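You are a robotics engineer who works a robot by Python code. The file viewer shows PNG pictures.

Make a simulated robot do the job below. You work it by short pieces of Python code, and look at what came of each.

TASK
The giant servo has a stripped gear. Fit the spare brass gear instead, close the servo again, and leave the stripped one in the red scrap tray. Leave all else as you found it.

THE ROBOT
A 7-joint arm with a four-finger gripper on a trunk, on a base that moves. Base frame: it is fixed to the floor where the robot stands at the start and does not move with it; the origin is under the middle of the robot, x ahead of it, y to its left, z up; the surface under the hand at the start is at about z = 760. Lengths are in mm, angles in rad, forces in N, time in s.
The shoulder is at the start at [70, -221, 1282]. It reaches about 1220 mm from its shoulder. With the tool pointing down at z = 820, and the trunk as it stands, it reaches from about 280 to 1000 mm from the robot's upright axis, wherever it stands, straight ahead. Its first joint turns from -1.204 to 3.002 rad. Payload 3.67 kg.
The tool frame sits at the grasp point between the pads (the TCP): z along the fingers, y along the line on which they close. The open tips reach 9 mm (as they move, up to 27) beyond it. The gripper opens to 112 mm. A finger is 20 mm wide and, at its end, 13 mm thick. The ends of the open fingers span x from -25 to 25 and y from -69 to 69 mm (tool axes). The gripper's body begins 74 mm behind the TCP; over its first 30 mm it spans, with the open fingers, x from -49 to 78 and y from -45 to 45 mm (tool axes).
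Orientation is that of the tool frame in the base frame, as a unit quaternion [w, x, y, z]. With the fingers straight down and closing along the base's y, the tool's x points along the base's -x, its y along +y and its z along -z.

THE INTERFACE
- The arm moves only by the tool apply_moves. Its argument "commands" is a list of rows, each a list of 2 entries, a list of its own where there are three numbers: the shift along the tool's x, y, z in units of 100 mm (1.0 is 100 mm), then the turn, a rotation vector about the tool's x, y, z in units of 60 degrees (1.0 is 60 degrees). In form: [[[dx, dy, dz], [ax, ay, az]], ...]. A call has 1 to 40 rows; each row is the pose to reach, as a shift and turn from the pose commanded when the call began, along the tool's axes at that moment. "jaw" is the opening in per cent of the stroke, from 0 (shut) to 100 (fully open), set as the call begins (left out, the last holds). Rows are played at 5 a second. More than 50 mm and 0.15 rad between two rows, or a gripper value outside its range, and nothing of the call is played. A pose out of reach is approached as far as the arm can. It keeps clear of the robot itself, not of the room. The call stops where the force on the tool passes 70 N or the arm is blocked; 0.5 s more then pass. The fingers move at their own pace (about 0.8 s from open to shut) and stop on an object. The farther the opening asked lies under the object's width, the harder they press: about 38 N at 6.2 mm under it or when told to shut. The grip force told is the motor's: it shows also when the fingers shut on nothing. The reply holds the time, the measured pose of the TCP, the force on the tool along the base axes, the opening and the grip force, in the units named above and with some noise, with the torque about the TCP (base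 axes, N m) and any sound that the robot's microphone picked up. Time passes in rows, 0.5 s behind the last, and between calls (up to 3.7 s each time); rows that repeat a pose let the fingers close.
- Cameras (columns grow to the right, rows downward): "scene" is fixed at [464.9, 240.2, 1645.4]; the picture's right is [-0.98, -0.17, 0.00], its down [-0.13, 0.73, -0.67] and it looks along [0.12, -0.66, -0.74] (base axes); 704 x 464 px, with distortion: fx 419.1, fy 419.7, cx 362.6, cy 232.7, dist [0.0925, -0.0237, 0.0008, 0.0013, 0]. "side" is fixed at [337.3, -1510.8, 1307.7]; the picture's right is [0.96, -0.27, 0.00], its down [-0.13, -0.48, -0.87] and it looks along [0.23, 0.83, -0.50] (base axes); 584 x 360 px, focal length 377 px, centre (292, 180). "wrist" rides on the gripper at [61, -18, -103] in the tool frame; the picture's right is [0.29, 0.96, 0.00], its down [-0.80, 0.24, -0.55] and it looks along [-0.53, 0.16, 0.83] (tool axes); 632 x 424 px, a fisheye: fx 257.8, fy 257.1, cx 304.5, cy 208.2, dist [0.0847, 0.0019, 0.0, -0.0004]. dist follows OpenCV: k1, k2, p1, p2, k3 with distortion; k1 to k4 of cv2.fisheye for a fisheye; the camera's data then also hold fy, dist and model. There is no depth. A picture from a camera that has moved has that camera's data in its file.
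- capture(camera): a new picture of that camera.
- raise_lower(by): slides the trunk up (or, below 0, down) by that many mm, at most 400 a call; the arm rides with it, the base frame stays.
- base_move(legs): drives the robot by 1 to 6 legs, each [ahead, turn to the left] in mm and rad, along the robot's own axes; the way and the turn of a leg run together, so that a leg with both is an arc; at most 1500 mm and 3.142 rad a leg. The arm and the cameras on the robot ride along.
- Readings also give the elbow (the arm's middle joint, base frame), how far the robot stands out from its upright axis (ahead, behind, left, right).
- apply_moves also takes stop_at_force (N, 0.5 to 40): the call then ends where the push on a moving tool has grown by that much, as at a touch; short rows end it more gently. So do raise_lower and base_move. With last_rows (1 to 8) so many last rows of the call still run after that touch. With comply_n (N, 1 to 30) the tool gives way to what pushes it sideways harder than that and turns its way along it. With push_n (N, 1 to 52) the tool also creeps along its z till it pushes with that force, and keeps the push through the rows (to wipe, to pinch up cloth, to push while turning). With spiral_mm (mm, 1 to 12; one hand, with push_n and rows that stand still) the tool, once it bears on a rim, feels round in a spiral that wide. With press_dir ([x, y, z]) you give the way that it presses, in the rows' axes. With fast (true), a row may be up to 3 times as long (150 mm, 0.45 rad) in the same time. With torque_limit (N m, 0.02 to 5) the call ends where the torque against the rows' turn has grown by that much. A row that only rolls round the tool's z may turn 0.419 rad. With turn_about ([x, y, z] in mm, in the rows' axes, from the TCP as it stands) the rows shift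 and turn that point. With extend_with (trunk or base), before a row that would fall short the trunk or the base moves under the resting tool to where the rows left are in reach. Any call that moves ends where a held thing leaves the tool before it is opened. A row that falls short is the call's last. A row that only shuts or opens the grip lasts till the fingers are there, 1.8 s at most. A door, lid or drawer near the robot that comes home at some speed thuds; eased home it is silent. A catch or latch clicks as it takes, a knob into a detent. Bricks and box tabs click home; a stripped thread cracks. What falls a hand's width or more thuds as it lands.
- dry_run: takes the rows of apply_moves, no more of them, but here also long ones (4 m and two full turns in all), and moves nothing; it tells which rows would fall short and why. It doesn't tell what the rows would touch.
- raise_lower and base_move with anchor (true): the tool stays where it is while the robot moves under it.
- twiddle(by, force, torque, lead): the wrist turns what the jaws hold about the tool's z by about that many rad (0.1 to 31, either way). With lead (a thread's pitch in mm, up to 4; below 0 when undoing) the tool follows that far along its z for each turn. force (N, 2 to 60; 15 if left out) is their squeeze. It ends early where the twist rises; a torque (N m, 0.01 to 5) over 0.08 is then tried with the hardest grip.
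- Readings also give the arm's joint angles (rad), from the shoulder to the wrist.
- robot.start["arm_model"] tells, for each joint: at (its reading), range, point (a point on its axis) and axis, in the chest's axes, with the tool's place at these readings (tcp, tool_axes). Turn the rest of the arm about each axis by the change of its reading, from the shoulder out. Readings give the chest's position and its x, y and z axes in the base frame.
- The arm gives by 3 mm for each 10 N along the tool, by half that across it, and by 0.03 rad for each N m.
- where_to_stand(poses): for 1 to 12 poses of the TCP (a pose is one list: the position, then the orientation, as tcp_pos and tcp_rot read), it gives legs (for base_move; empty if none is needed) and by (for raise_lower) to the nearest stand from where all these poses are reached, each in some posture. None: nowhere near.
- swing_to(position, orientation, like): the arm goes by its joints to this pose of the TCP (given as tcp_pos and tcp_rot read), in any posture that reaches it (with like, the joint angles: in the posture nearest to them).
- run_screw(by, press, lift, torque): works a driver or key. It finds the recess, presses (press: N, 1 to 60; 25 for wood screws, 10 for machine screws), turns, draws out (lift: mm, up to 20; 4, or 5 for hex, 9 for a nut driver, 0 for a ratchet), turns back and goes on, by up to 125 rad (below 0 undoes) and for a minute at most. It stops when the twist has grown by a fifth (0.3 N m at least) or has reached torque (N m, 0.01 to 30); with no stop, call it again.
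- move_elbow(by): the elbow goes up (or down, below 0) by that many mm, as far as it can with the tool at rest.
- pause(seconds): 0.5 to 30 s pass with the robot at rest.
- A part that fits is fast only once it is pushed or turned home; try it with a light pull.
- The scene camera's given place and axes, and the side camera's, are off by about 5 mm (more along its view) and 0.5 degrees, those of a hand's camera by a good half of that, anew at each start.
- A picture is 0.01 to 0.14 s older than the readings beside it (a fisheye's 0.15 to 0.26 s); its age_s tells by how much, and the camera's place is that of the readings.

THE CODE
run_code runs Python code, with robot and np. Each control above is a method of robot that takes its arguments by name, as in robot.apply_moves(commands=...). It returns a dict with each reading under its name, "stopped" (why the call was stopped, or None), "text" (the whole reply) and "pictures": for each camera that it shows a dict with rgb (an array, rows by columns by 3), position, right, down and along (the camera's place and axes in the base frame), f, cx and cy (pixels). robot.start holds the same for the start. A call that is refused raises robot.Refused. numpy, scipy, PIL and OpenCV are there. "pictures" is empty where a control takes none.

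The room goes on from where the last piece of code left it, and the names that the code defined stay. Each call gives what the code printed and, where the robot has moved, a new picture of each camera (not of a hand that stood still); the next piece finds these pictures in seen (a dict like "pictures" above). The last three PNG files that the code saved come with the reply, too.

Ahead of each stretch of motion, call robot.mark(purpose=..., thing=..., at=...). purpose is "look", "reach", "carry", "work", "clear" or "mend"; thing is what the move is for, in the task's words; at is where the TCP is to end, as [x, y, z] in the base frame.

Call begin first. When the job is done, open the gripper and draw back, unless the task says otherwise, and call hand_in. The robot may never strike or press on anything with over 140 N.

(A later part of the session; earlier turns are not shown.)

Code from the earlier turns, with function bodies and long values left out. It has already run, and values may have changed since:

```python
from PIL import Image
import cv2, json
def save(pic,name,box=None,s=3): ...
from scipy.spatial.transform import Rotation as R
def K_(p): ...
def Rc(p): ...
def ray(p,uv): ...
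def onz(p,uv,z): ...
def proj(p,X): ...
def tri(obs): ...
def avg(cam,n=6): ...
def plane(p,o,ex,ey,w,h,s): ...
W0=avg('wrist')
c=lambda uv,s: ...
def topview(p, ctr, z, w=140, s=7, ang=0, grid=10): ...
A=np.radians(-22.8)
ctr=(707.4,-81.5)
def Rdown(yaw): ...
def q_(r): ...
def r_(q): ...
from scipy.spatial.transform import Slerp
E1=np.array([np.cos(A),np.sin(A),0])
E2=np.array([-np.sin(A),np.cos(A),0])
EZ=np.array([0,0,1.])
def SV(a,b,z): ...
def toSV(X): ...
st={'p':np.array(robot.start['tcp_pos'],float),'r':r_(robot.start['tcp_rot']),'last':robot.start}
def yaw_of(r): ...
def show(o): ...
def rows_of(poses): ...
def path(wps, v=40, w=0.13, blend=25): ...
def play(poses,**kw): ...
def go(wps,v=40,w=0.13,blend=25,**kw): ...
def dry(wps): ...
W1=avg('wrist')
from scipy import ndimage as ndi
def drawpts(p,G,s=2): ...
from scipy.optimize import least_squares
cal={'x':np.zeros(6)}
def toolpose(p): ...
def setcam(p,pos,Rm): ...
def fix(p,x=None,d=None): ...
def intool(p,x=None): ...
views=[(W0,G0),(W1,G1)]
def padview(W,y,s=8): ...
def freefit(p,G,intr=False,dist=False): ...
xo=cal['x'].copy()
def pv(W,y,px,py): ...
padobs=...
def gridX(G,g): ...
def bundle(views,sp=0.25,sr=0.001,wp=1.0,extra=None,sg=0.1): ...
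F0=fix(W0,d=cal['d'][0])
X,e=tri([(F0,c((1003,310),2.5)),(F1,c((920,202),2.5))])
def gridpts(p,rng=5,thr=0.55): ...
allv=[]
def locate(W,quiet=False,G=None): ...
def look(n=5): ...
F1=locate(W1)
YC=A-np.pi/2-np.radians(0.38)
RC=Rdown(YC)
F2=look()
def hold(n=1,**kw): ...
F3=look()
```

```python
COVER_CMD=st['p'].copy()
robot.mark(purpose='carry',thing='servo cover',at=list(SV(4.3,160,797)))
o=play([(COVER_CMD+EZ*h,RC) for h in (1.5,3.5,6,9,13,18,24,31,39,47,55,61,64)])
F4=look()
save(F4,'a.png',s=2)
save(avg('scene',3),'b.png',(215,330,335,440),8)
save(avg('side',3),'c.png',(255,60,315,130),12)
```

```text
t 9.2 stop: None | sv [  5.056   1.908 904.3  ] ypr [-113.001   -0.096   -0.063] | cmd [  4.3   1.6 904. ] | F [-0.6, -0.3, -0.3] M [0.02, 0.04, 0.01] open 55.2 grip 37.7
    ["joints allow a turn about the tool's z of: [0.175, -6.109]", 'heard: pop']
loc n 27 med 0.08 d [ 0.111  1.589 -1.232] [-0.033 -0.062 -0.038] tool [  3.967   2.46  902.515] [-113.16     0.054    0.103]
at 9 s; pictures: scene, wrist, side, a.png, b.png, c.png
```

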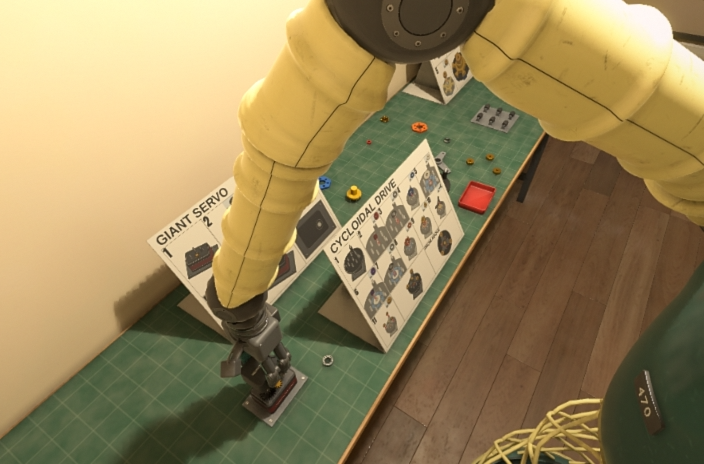

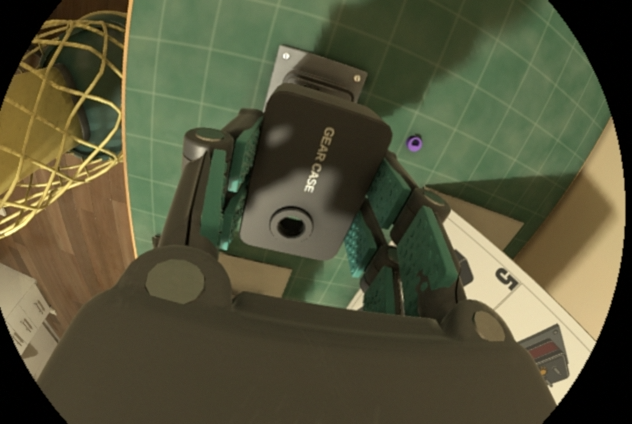

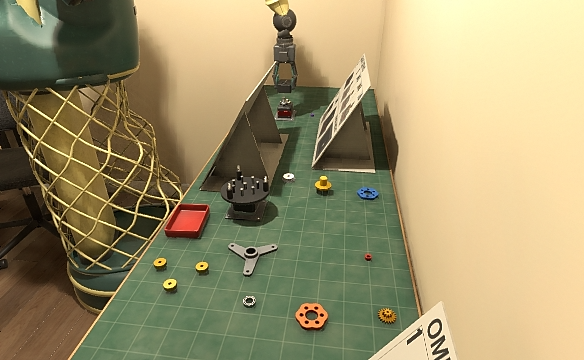

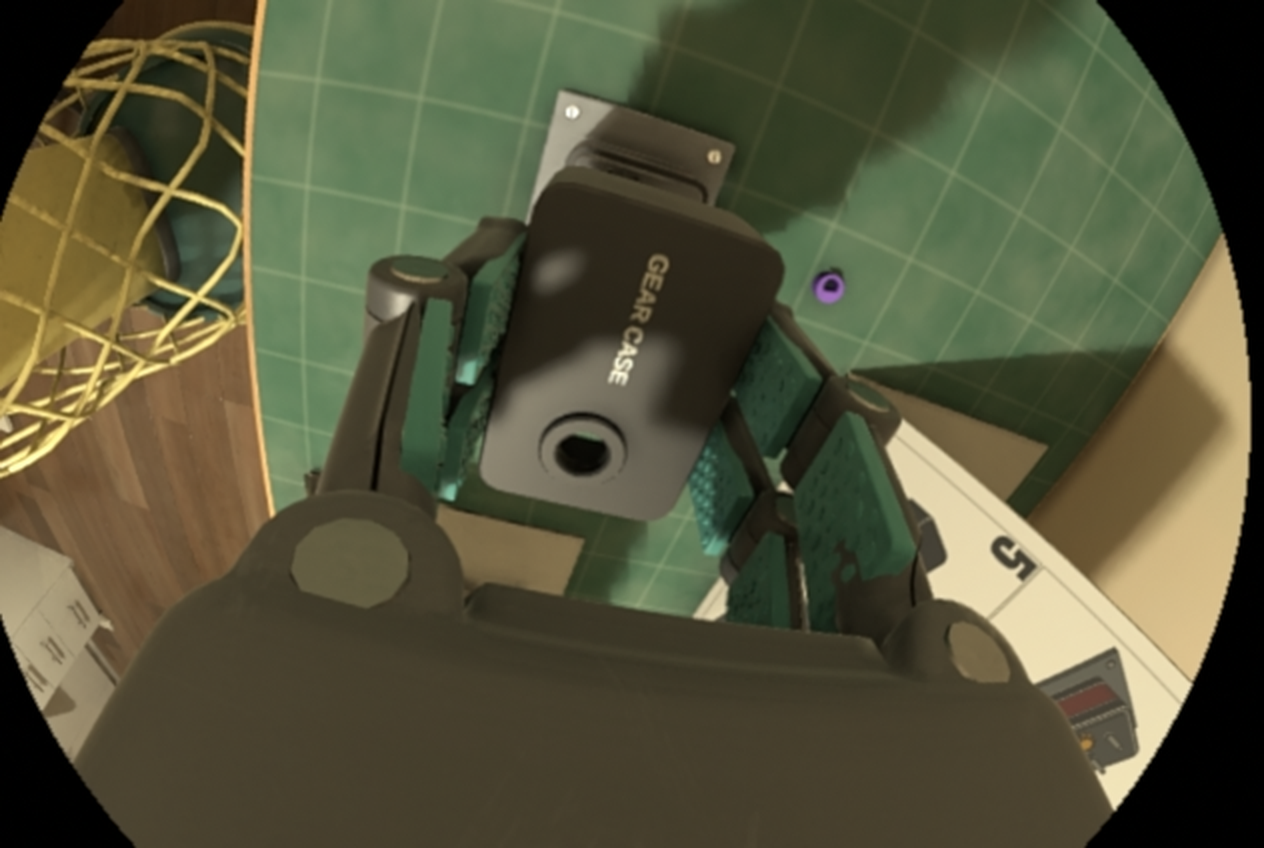

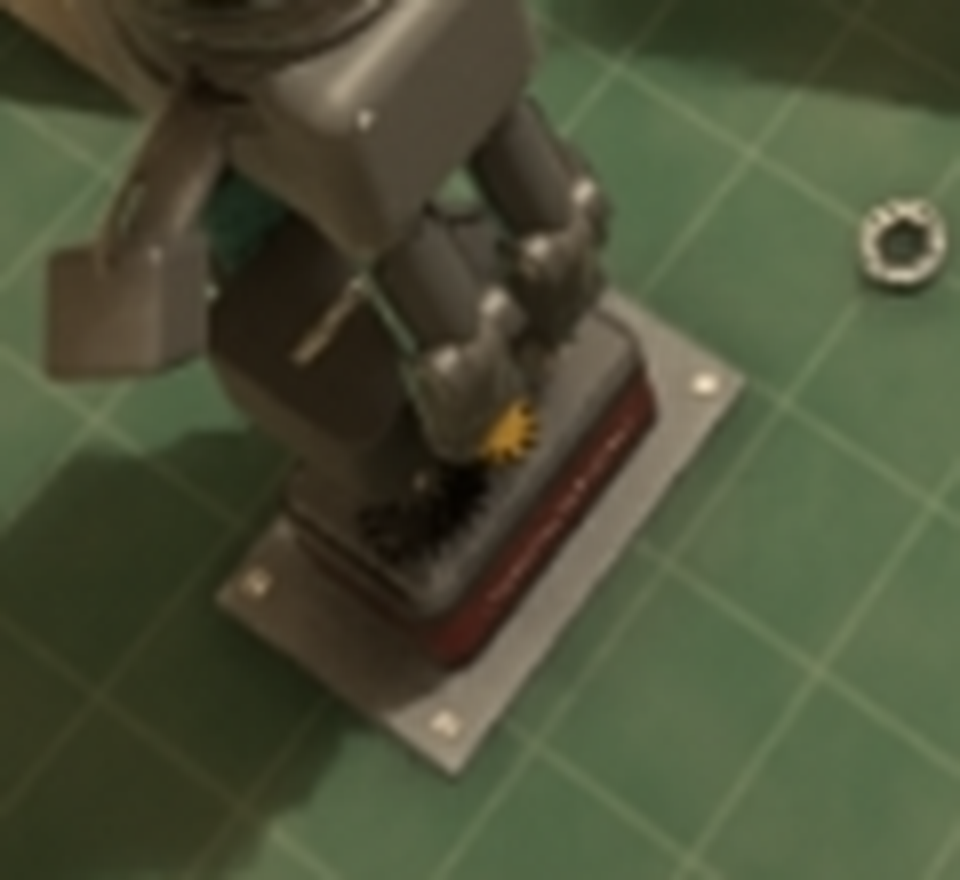

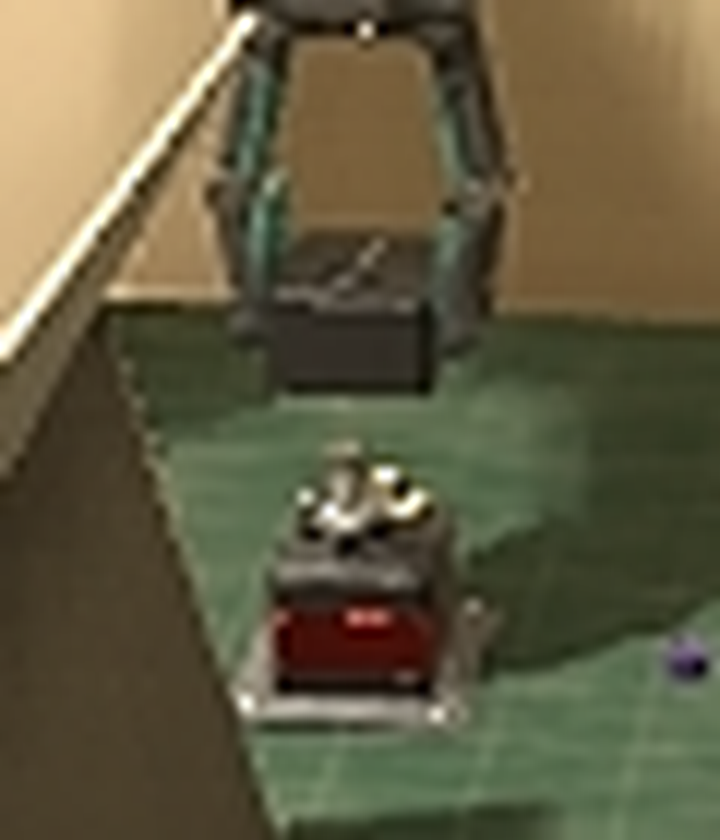

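```python
robot.mark(purpose='carry',thing='servo cover',at=list(SV(4.3,150,797)))
go([(SV(4.3,95,904),RC),(SV(4.3,150,865),RC),(SV(4.3,150,808),RC)],v=35)
o=play([(SV(4.3,150,z),RC) for z in np.arange(805.5,788,-2)],stop_at_force=4)
F5=look()
```

```text
t 11.4 stop: None | sv [  4.477 149.084 807.1  ] ypr [-113.001   -0.159    0.032] | cmd [  4.3 150.  808. ] | F [-0.3, -0.1, 0.6] M [0.03, -0.01, 0.01] open 55.2 grip 37.8
    ["joints allow a turn about the tool's z of: [0.175, -6.109]"]
t 13.5 stop: stopped in row 8: the force on the tool changed by as much as was asked; the commanded pose now lies on the row's line, as far along as the tool got | sv [  6.107 149.335 795.7  ] ypr [-113.001    0.       0.   ] | cmd [  6.107 149.335 795.7  ] | F [-0.3, 0.1, 1.4] M [0.01, -0.05, -0.01] open 55.2 grip 38.0
    ["joints allow a turn about the tool's z of: [0.175, -6.109]", "stopped in row 8: the force on the tool changed by as much as was asked; the commanded pose now lies on the row's line, as far along as the tool got"]
loc n 22 med 0.09 d [ 1.654  2.083 -0.034] [ 0.058 -0.026  0.059] tool [  4.637 151.161 795.759] [-113.183    0.107    0.121]
at 14 s; pictures: scene, wrist, side
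```

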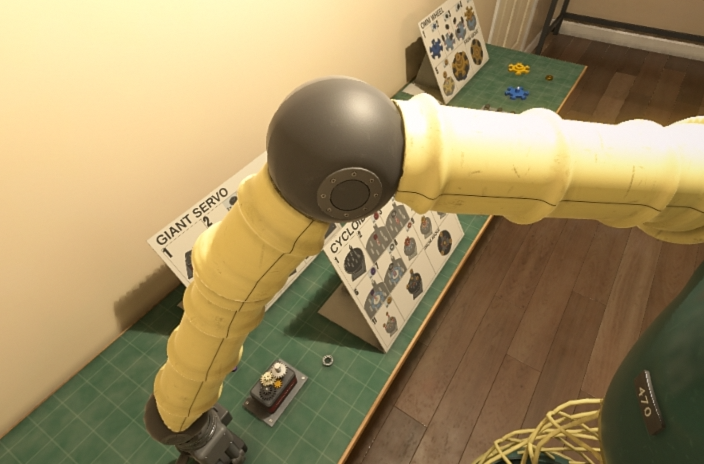

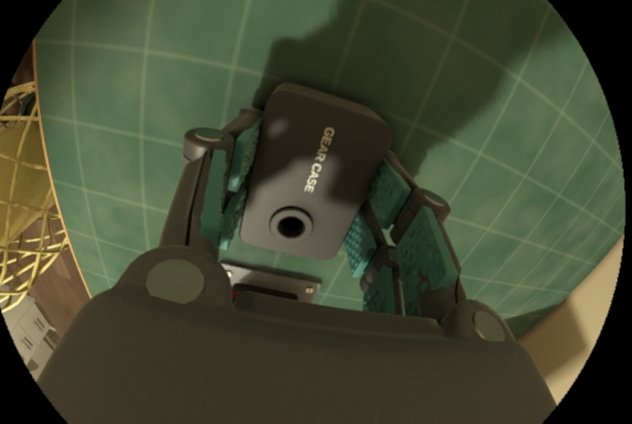

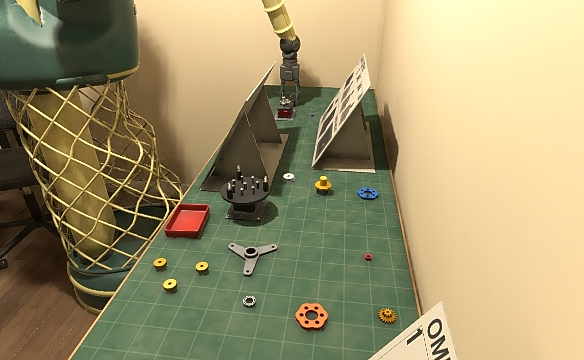

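```python
import re
def play(poses,**kw):
    p0,r0=st['p'],st['r']
    o=robot.apply_moves(commands=rows_of(poses),**kw)
    m=re.search(r'row (\d+)',o['stopped'] or '')
    if m and "row's line" in o['stopped']:
        k=int(m.group(1)); L=[(p0,r0)]+list(poses[:k]); best=None; mp=np.array(o['tcp_pos']); mr=r_(o['tcp_rot'])
        for (a,ra),(b,rb) in zip(L[:-1],L[1:]):
            for s in np.linspace(0,1,21):
                p=a+(np.array(b)-a)*s; r=ra*R.from_rotvec((ra.inv()*rb).as_rotvec()*s)
                e=np.sum((p-mp)**2)+((r.inv()*mr).magnitude()*400)**2
                if best is None or e<best[0]: best=(e,p,r)
        st['p'],st['r']=best[1:]
    elif o['stopped'] or any(k in kw for k in('push_n','comply_n')):
        st['p']=np.array(o['tcp_pos'],float); st['r']=r_(o['tcp_rot'])
    else:
        st['p']=np.array(poses[-1][0],float); st['r']=poses[-1][1]
    show(o); return o
st['p']=SV(4.3,150,795.5); st['r']=RC
S2=avg('scene')
robot.mark(purpose='clear',thing='servo cover',at=list(SV(4.3,150,840)))
play([(st['p'],RC)]*2+[(SV(4.3,150,z),RC) for z in (799,812,832)],jaw=62)
robot.mark(purpose='reach',thing='output gear',at=list(SV(2,-18,860)))
go([(SV(4.3,140,880),RC),(SV(4,25,885),RC)],v=38,blend=35)
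F6=look()
save(F6,'a.png',(220,110,400,290),6)
save(S2,'b.png',(240,350,315,430),12)
Image.fromarray(topview(F6,ctr,820,100,10,A)).save('c.png')
```

```text
t 15.2 stop: None | sv [  4.701 149.069 832.5  ] ypr [-113.16     0.065    0.317] | cmd [  4.3 150.  832. ] | F [0.5, -0.2, 0.0] M [0.01, 0.01, -0.01] open 69.1 grip 0.1
    ["joints allow a turn about the tool's z of: [0.175, -6.109]"]
t 16.8 stop: None | sv [  3.948  23.897 885.1  ] ypr [-113.16     0.191    0.126] | cmd [  4.  25. 885.] | F [-0.6, -0.2, 1.0] M [0.03, -0.02, 0.0] open 69.1 grip 0.1
    ["joints allow a turn about the tool's z of: [1.047, -6.109]"]
loc n 21 med 0.14 d [2.654 4.704 1.191] [ 0.101 -0.204 -0.027] tool [  3.711  28.376 885.158] [-113.133    0.406    0.197]
at 17 s; pictures: scene, wrist, side, a.png, b.png, c.png
```

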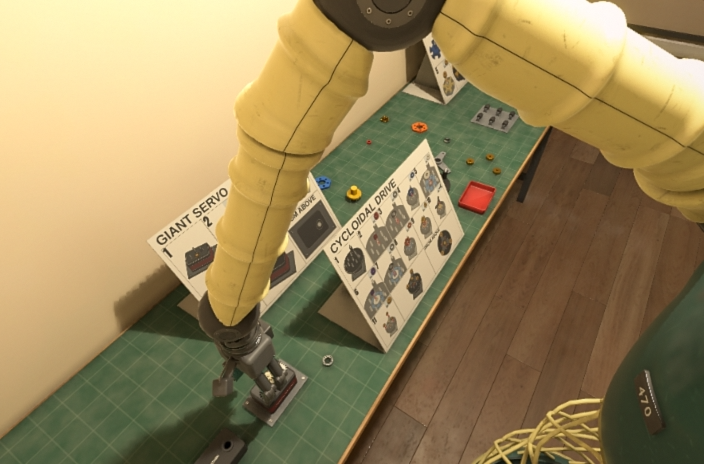

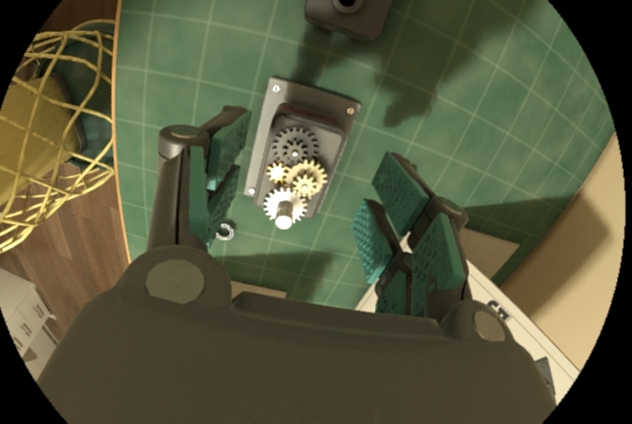

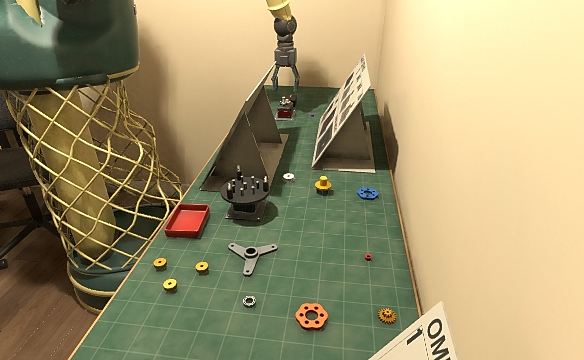

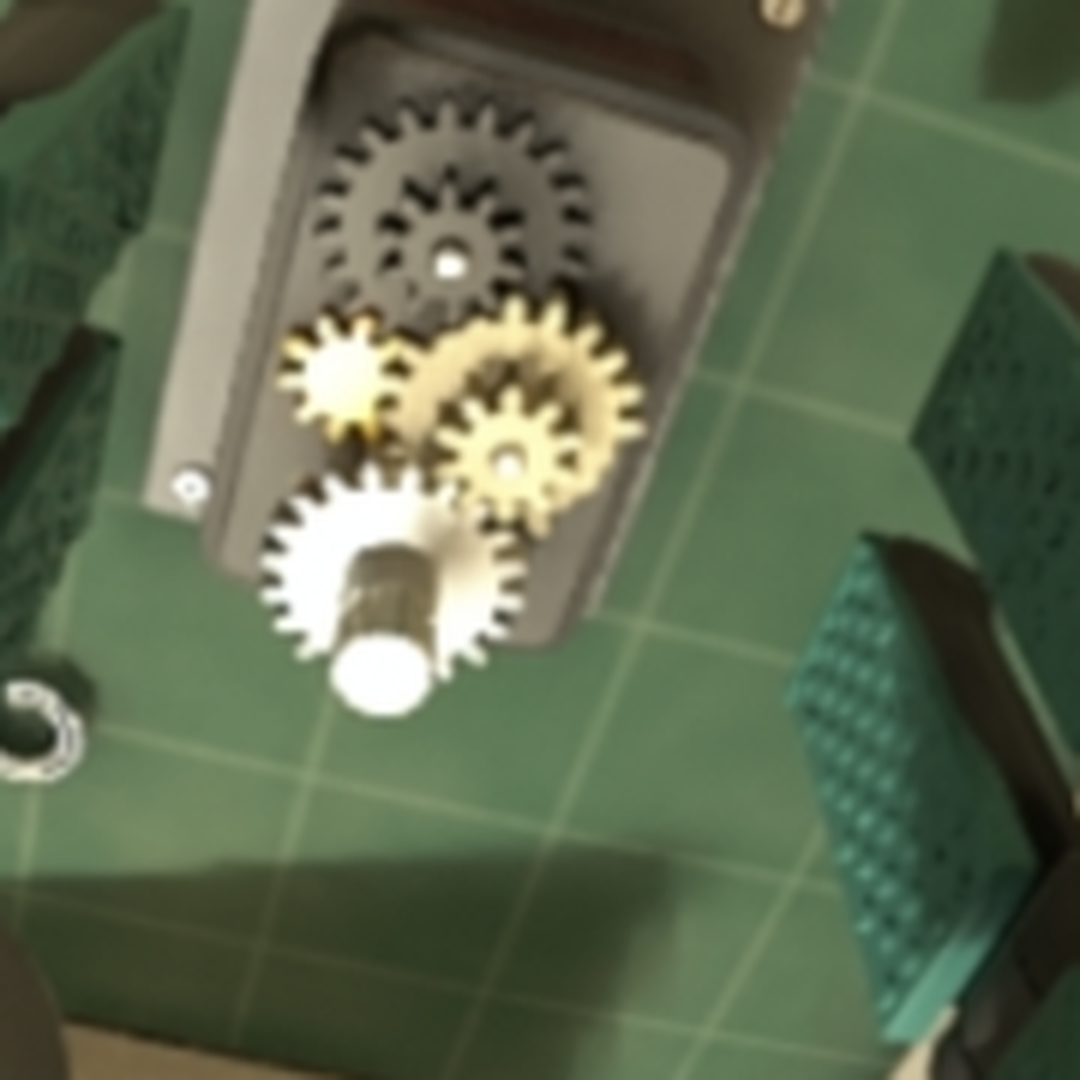

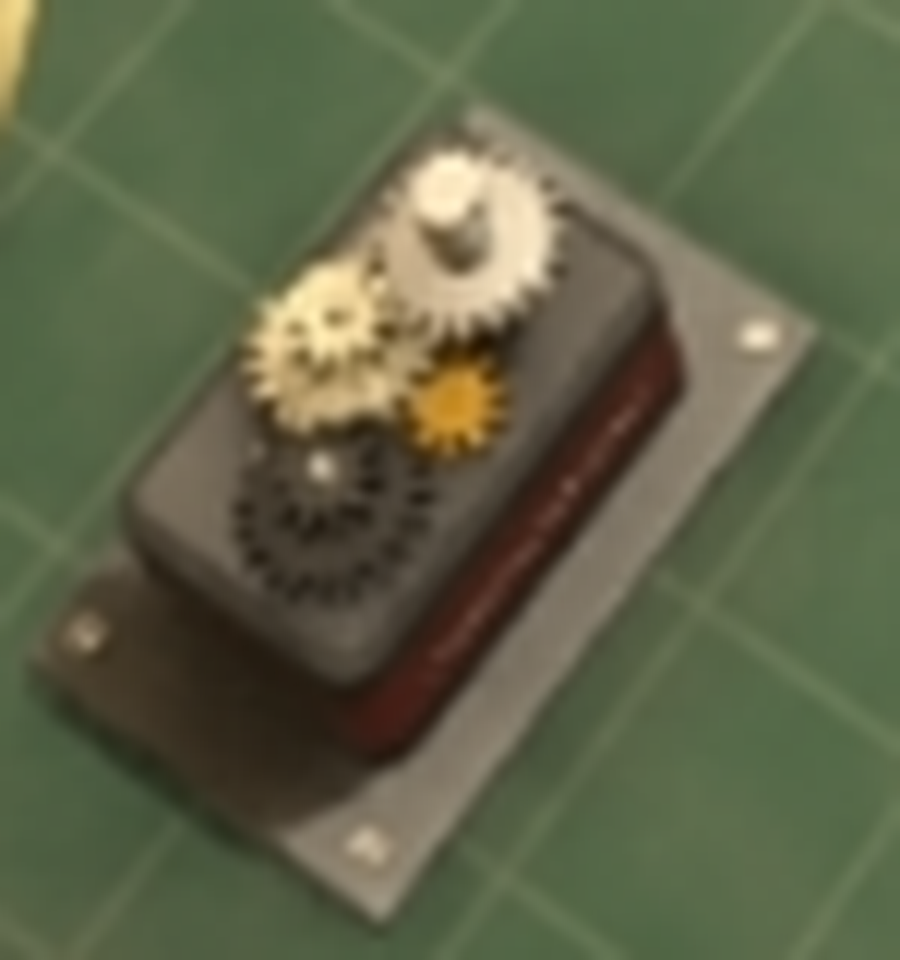

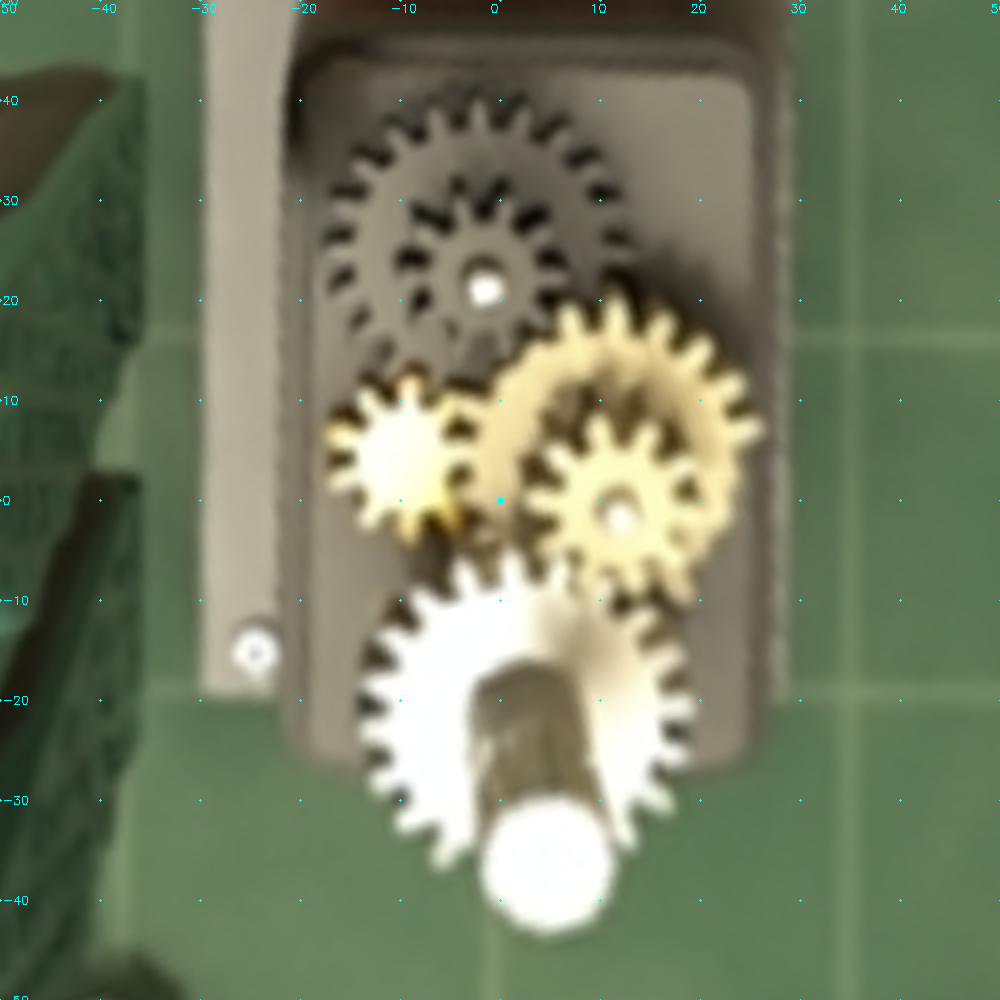

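```python
locate(seen['wrist']); allv.pop()
for i in range(3):
    p=robot.capture(camera='wrist')['pictures']['wrist']; print(p['age_s'],p['position']); locate(p); allv.pop()
F6b=look()
Image.fromarray(topview(F6b,ctr,826,80,12,A)).save('c.png')
```

```text
loc n 21 med 0.12 d [2.677 4.638 1.198] [ 0.114 -0.199 -0.019] tool [  3.757  28.323 885.164] [-113.125    0.416    0.186]
0.202 [726.    1.9 986.8]
loc n 21 med 0.13 d [2.684 4.699 1.202] [ 0.102 -0.195 -0.026] tool [  3.74   28.383 885.168] [-113.133    0.403    0.187]
0.202 [726.    1.9 986.8]
loc n 21 med 0.12 d [2.702 4.678 1.209] [ 0.112 -0.193 -0.031] tool [  3.765  28.371 885.175] [-113.137    0.412    0.181]
0.202 [726.    1.9 986.8]
loc n 21 med 0.14 d [2.684 4.739 1.208] [ 0.094 -0.195 -0.034] tool [  3.725  28.42  885.174] [-113.14     0.396    0.191]
loc n 21 med 0.13 d [2.655 4.687 1.194] [ 0.102 -0.204 -0.023] tool [  3.719  28.36  885.16 ] [-113.129    0.407    0.196]
at 17 s; pictures: c.png
```

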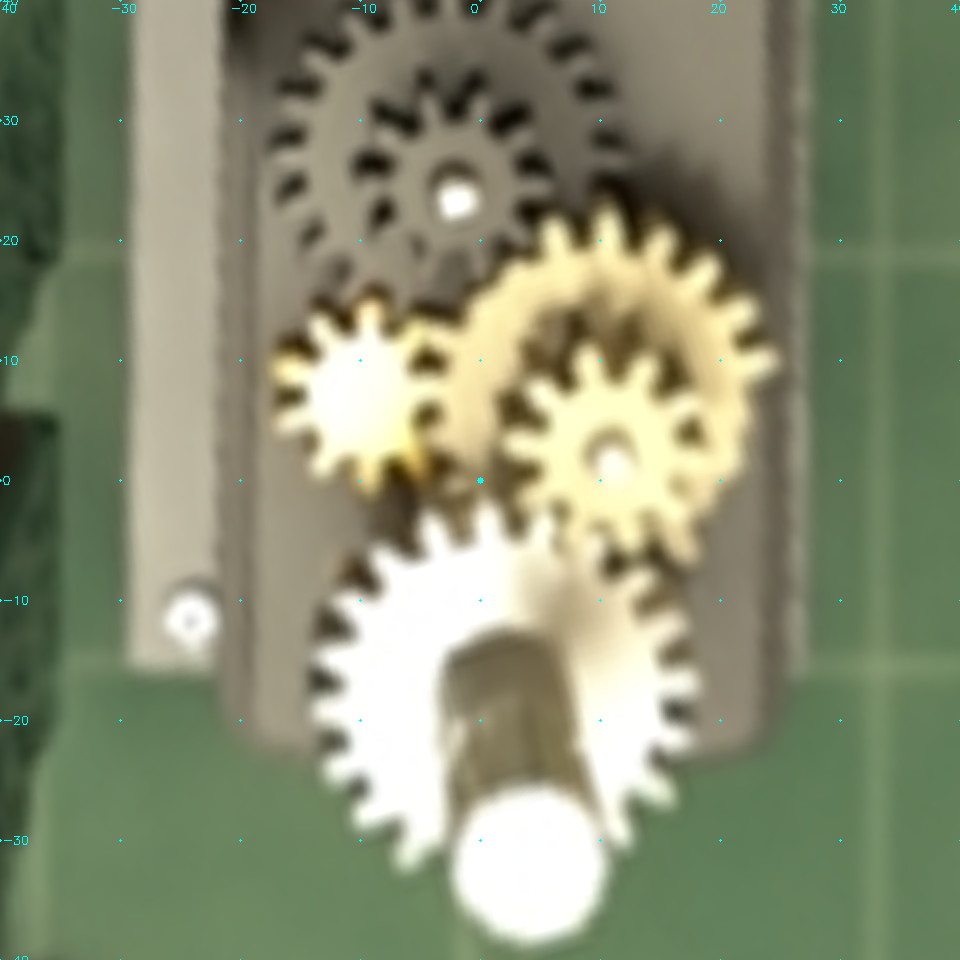

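```python
def path(wps,v=40,w=0.13,blend=25,fine=False):
    Ps=[st['p']]+[np.array(p,float) for p,r in wps]; Rs=[st['r']]+[r for p,r in wps]
    T=[0]
    for i in range(1,len(Ps)):
        T.append(T[-1]+max(np.linalg.norm(Ps[i]-Ps[i-1])/v,(Rs[i-1].inv()*Rs[i]).magnitude()/w,1e-3))
    T=np.array(T); sl=Slerp(T,R.concatenate(Rs)); Ps=np.array(Ps)
    lin=lambda t:np.array([np.interp(t,T,Ps[:,k]) for k in range(3)])
    def pos(t):
        for i in range(1,len(T)-1):
            b=min(blend/v,(T[i]-T[i-1])/2,(T[i+1]-T[i])/2)
            if abs(t-T[i])<b:
                s=(t-T[i]+b)/(2*b); return (1-s)**2*lin(T[i]-b)+2*s*(1-s)*Ps[i]+s*s*lin(T[i]+b)
        return lin(t)
    n=int(np.ceil(T[-1]+1.2)) if T[-1]>0.5 else 1
    sp=np.ones(n)
    if n>=2: sp[0]=.45; sp[-1]=.35
    if fine: sp=np.r_[sp,.07,.004]
    ts=np.cumsum(sp)/sp.sum()*T[-1]; ts[-1]=T[-1]
    return [(pos(t),sl(min(t,T[-1]))) for t in ts]
def go(wps,v=40,w=0.13,blend=25,fine=False,**kw): return play(path(wps,v,w,blend,fine),**kw)
YG=YC-np.radians(23.5); RG=Rdown(YG)
XG=RG.apply([1,0,0]); YGv=RG.apply([0,1,0])
OUT=SV(2.0,-17.8,0); BIAS=-0.2*E1+1.1*E2
robot.mark(purpose='reach',thing='output gear',at=list(OUT-15*XG+855*EZ))
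o=go([(OUT-15*XG-BIAS+876*EZ,RG)],v=30,fine=True,jaw=26)
print(o['joint angles'])
F7=look()
save(F7,'a.png',(200,80,440,320),5)
Image.fromarray(topview(F7,ctr,826,80,12,A)).save('c.png')
Image.fromarray(padview(F7['raw'],o['opening']/2,12)).save('b.png')
```

```text
t 18.8 stop: None | sv [ -3.764 -33.366 875.8  ] ypr [-136.823    0.       0.   ] | cmd [ -3.872 -32.616 876.   ] | F [-0.1, -0.5, 1.1] M [0.04, 0.0, 0.03] open 29.3 grip 0.0
    ["joints allow a turn about the tool's z of: [0.873, -6.283]"]
[2.175, -0.164, 0.086, 1.859, 0.072, -0.309, 2.501]
loc n 18 med 0.06 d [0.926 1.775 0.126] [ 0.065 -0.142 -0.106] tool [ -3.83  -31.665 876.048] [-136.88     0.103   -0.03 ]
at 19 s; pictures: scene, wrist, side, a.png, c.png, b.png
```

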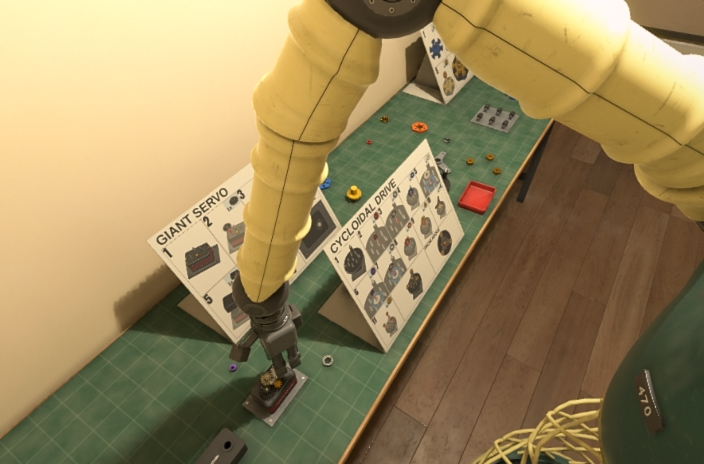

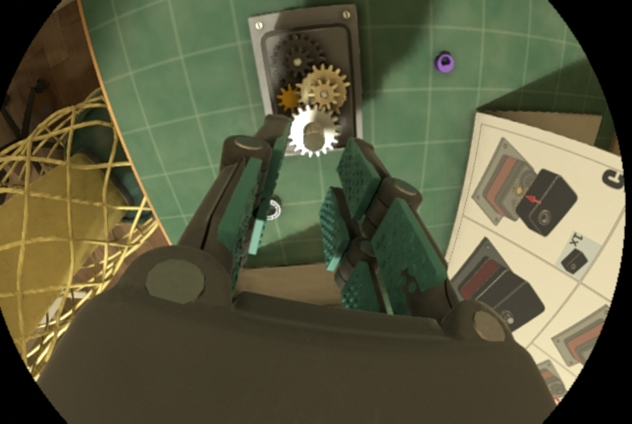

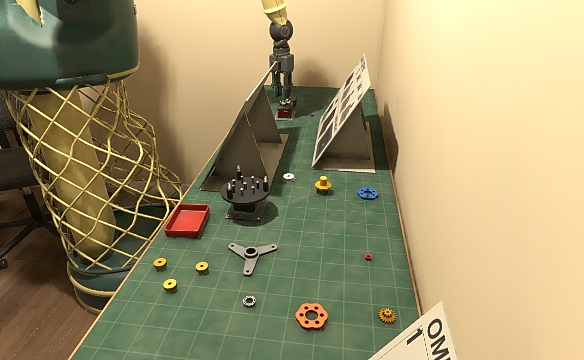

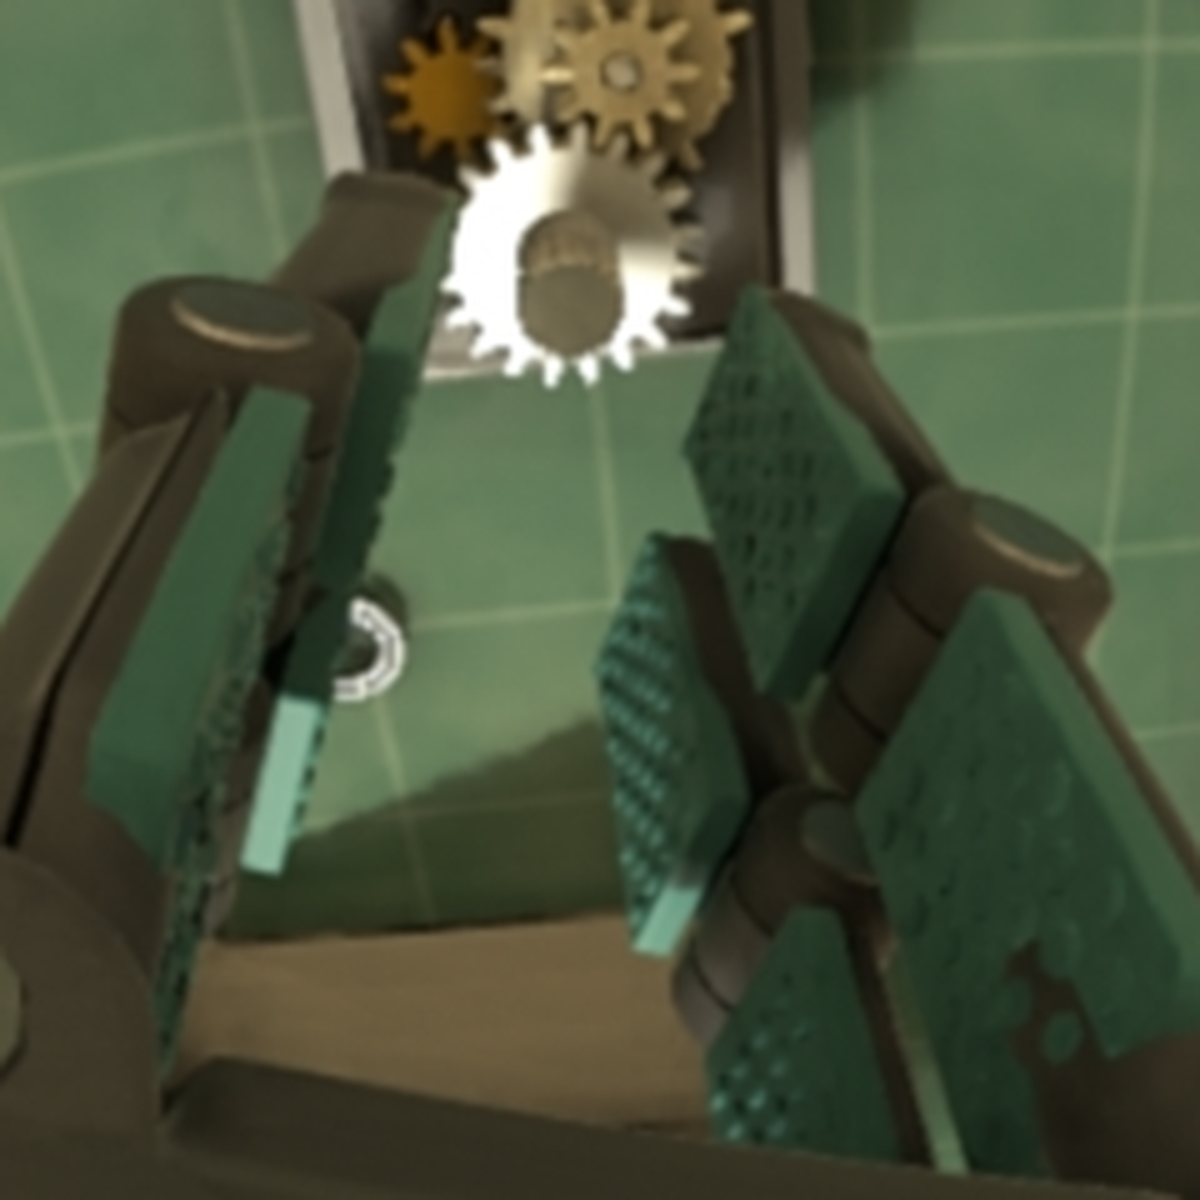

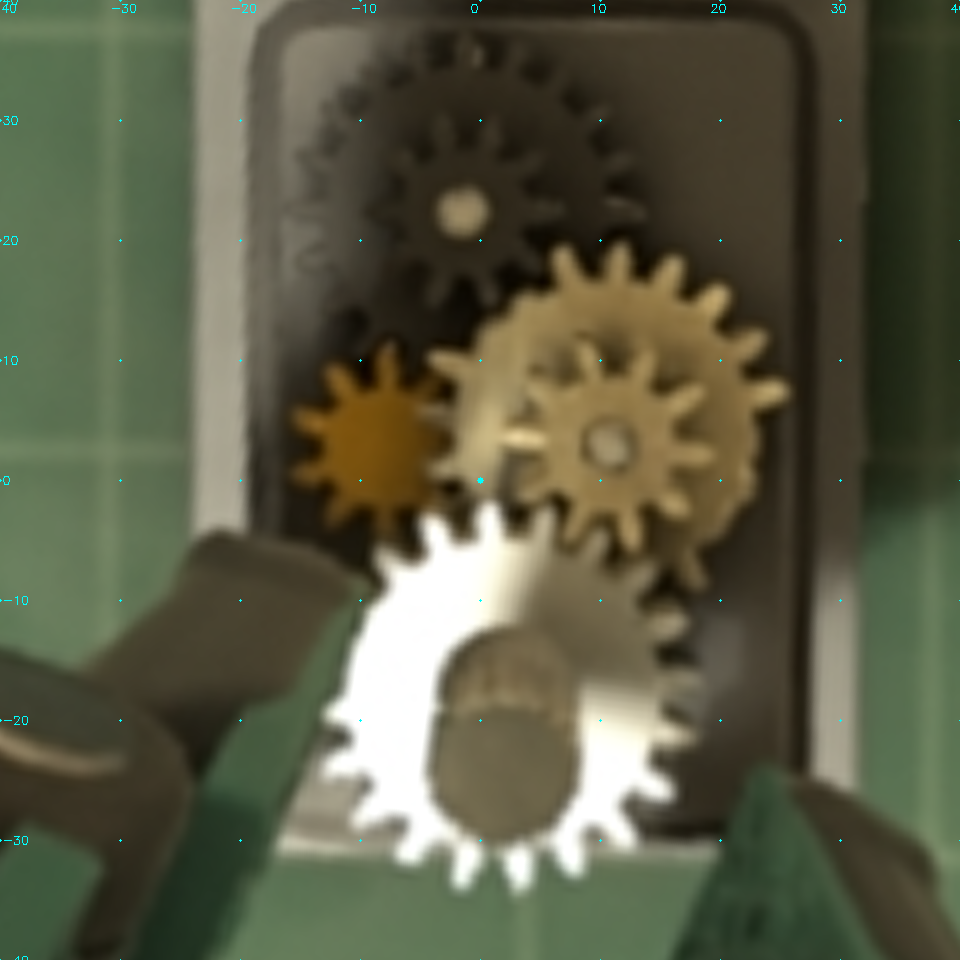

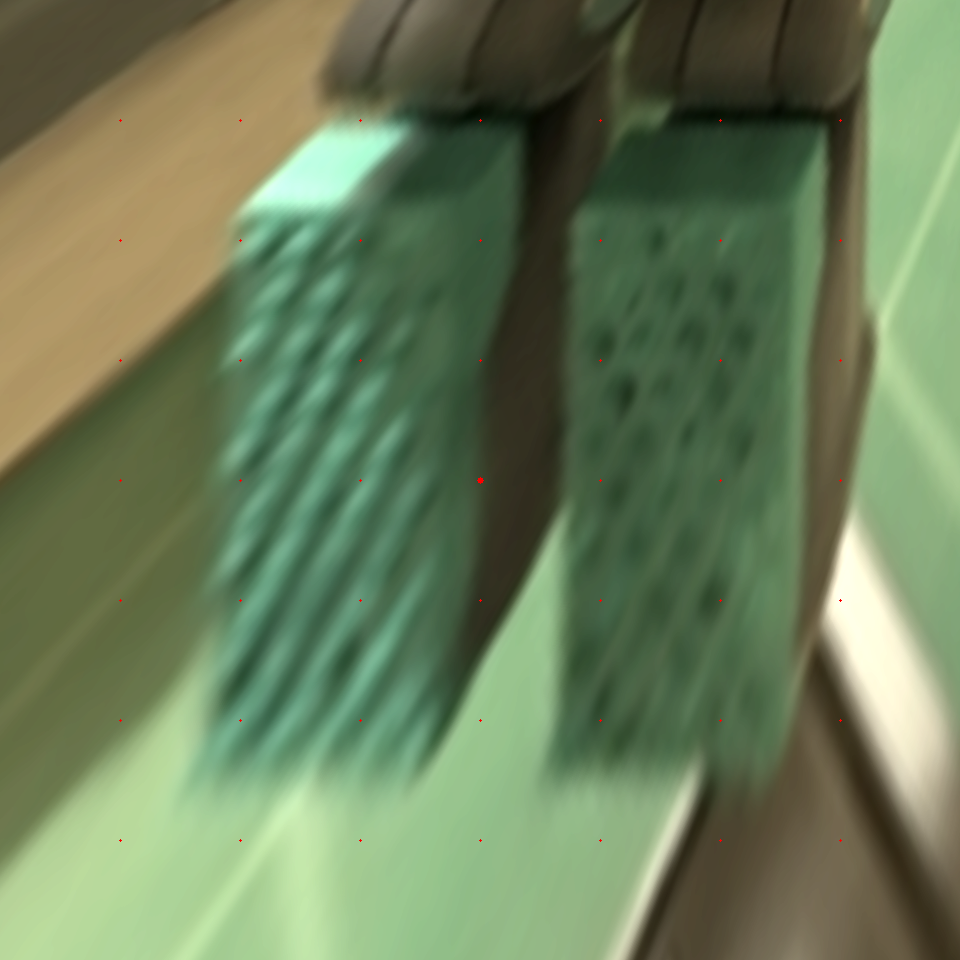

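```python
cal['x'][1]-=0.8
def reloc(F): return locate(F['raw'],G=F['G'])
F3=reloc(F3);F5=reloc(F5);F6=reloc(F6b);F7=reloc(F7)
def tv2uv(F,px,z=826,w=80,s=12,c0=(0,0)): return proj(F,SV(c0[0]+px[0]/s-w/2,c0[1]+w/2-px[1]/s,z))
for nm,a,b in [('midhole',(612,455),(610,447)),('midpin tooth',(503,446),(503,438)),('out tooth',(487,500),(488,500)),('out tooth',(675,800),(673,795)),('midwheel',(608,205),(622,240)),('midwheel',(778,357),(788,392)),('darkpinion',(485,90),(497,118)),('darkpin',(457,200),(462,212)),('motor',(372,397),(387,445)),('shaft',(529,865),(503,772))]:
    X,e=tri([(F6,tv2uv(F6,a)),(F7,tv2uv(F7,b))]); print(nm,toSV(X),e)
from scipy.optimize import minimize
def samp(F,X,ch=None):
    uv=proj(F,X.reshape(-1,3)); im=F['rgb'].astype(float)
    g=im.mean(2) if ch is None else im@np.array(ch,float)
    return ndi.map_coordinates(g,[uv[:,1],uv[:,0]],order=1).reshape(X.shape[:-1])
def gearfit(F,c0,z,N,rr,mask=None,ch=None,frame=SV,free=True):
    th=np.linspace(0,2*np.pi,360,endpoint=False)
    mk=np.ones(360) if mask is None else mask(np.degrees(th)).astype(float)
    o=frame(0,0,z); e1=frame(1,0,z)-o; e2=frame(0,1,z)-o
    def amp(cc):
        X=o+(cc[0]+np.outer(rr,np.cos(th)))[...,None]*e1+(cc[1]+np.outer(rr,np.sin(th)))[...,None]*e2
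        v=samp(F,X,ch); v=v-ndi.uniform_filter1d(v,360//N,axis=1,mode='wrap')
        v=v.mean(0); v=v/(np.sqrt(ndi.uniform_filter1d(v*v,360//N*2,mode='wrap'))+3)
        return np.sum(v*mk*np.exp(1j*N*th))/mk.sum()
    cc=np.array(c0,float)
    if free: cc=minimize(lambda x:-abs(amp(x)),cc,method='Nelder-Mead',options=dict(initial_simplex=[cc,cc+[.3,0],cc+[0,.3]],xatol=.005)).x
    a=amp(cc); return cc,round(np.degrees(np.angle(a))/N%(360/N),2),round(abs(a),2)
RP=np.array([7.0,7.5,8.0]);RW=np.array([14.5,15,15.5])
for F in (F6,F7):
    print('mid pinion',gearfit(F,(10.9,2.9),827,10,RP))
    print('out',gearfit(F,(2,-17.8),826,20,RW,(lambda t:(t<240)|(t>310)) if F is F6 else (lambda t:(t<135)|(t>185))))
    print('dark pinion',gearfit(F,(-1.7,22.2),819.5,10,RP))
    print('mid wheel',gearfit(F,(10.9,2.9),818,20,RW,lambda t:(t>5)&(t<120),free=False))
```

```text
loc n 24 med 0.10 d [0.819 2.045 0.309] [ 0.036 -0.013 -0.061] tool [  4.555   2.99  840.792] [-113.215    0.129    0.245]
loc n 22 med 0.09 d [ 2.384  1.769 -0.033] [ 0.058 -0.028  0.059] tool [  5.431 151.154 795.759] [-113.183    0.108    0.122]
loc n 21 med 0.13 d [3.362 4.4   1.181] [ 0.094 -0.213 -0.024] tool [  4.481  28.37  885.147] [-113.13     0.403    0.207]
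loc n 18 med 0.06 d [1.448 1.222 0.124] [ 0.053 -0.148 -0.106] tool [ -3.135 -31.972 876.046] [-136.88     0.099   -0.019]
midhole [ 10.719   3.034 827.844] [array([0., 0.]), array([-0.,  0.])]
midpin tooth [  1.834   3.73  827.705] [array([ 0.1, -0. ]), array([-0.2,  0.1])]
out tooth [  0.628  -1.692 825.93 ] [array([ 0.1, -0. ]), array([-0.1,  0. ])]
out tooth [ 15.991 -25.807 827.244] [array([-0.,  0.]), array([ 0., -0.])]
midwheel [ 12.213  19.605 817.215] [array([0.3, 0. ]), array([-0.3,  0.1])]
midwheel [ 26.997   6.241 817.317] [array([0., 0.]), array([-0.,  0.])]
darkpinion [  1.207  30.322 819.078] [array([0.2, 0. ]), array([-0.3,  0.1])]
darkpin [ -1.637  22.247 823.089] [array([ 0.1, -0. ]), array([-0.1,  0. ])]
motor [ -8.605   1.025 813.807] [array([ 0., -0.]), array([-0.,  0.])]
shaft [  1.917 -17.722 845.605] [array([ 0.1, -0. ]), array([-0.2,  0.1])]
mid pinion (array([10.746,  2.907]), np.float64(31.44), np.float64(0.54))
out (array([  1.842, -18.117]), np.float64(4.92), np.float64(0.65))
dark pinion (array([-1.531, 21.925]), np.float64(0.77), np.float64(0.55))
mid wheel (array([10.9,  2.9]), np.float64(13.5), np.float64(0.61))
mid pinion (array([10.922,  3.121]), np.float64(31.67), np.float64(0.5))
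out (array([  1.942, -17.992]), np.float64(5.0), np.float64(0.62))
dark pinion (array([-1.261, 22.476]), np.float64(34.24), np.float64(0.39))
mid wheel (array([10.9,  2.9]), np.float64(13.85), np.float64(0.63))
at 19 s; pictures: none, as the robot has not moved
```

```python
BIAS=F7['tp']-st['p']
OUT=SV(1.93,-17.9,0); MID=SV(10.9,3.1,0); DARK=SV(-1.5,22.2,0)
go([(OUT-15*XG+856.5*EZ-BIAS,RG)],v=12)
o=hold(3,jaw=0)
OUT_CMD=st['p'].copy()
F8=look()
save(F8,'a.png',(220,40,420,240),5)
Image.fromarray(topview(F8,ctr,826.5,80,12,A)).save('c.png')
print('out',gearfit(F8,(2,-17.8),826.5,20,RW,lambda t:(t>10)&(t<110),free=False),'mid',gearfit(F8,(10.9,2.9),827.5,10,RP))
```

```text
t 19.7 stop: None | sv [ -5.797 -32.918 855.7  ] ypr [-136.823    0.042   -0.107] | cmd [ -4.88  -32.26  856.454] | F [-0.1, -0.8, 0.5] M [-0.02, -0.02, 0.01] open 29.3 grip 0.0
    ["joints allow a turn about the tool's z of: [1.047, -6.283]"]
t 20.7 stop: None | sv [ -5.35  -32.948 855.7  ] ypr [-136.823    0.       0.   ] | cmd [ -4.88  -32.26  856.454] | F [0.4, -1.1, -0.1] M [-0.02, -0.04, -0.02] open 12.0 grip 37.8
    ['mean force: [0.57, 0.0, -0.25]', "joints allow a turn about the tool's z of: [1.047, -6.283]"]
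loc n 19 med 0.08 d [ 0.38   1.492 -0.503] [ 0.082  0.025 -0.079] tool [ -4.204 -31.683 856.806] [-136.874    0.042   -0.035]
out (array([  2. , -17.8]), np.float64(6.59), np.float64(0.52)) mid (array([10.758,  3.295]), np.float64(31.38), np.float64(0.55))
at 21 s; pictures: scene, wrist, side, a.png, c.png
```

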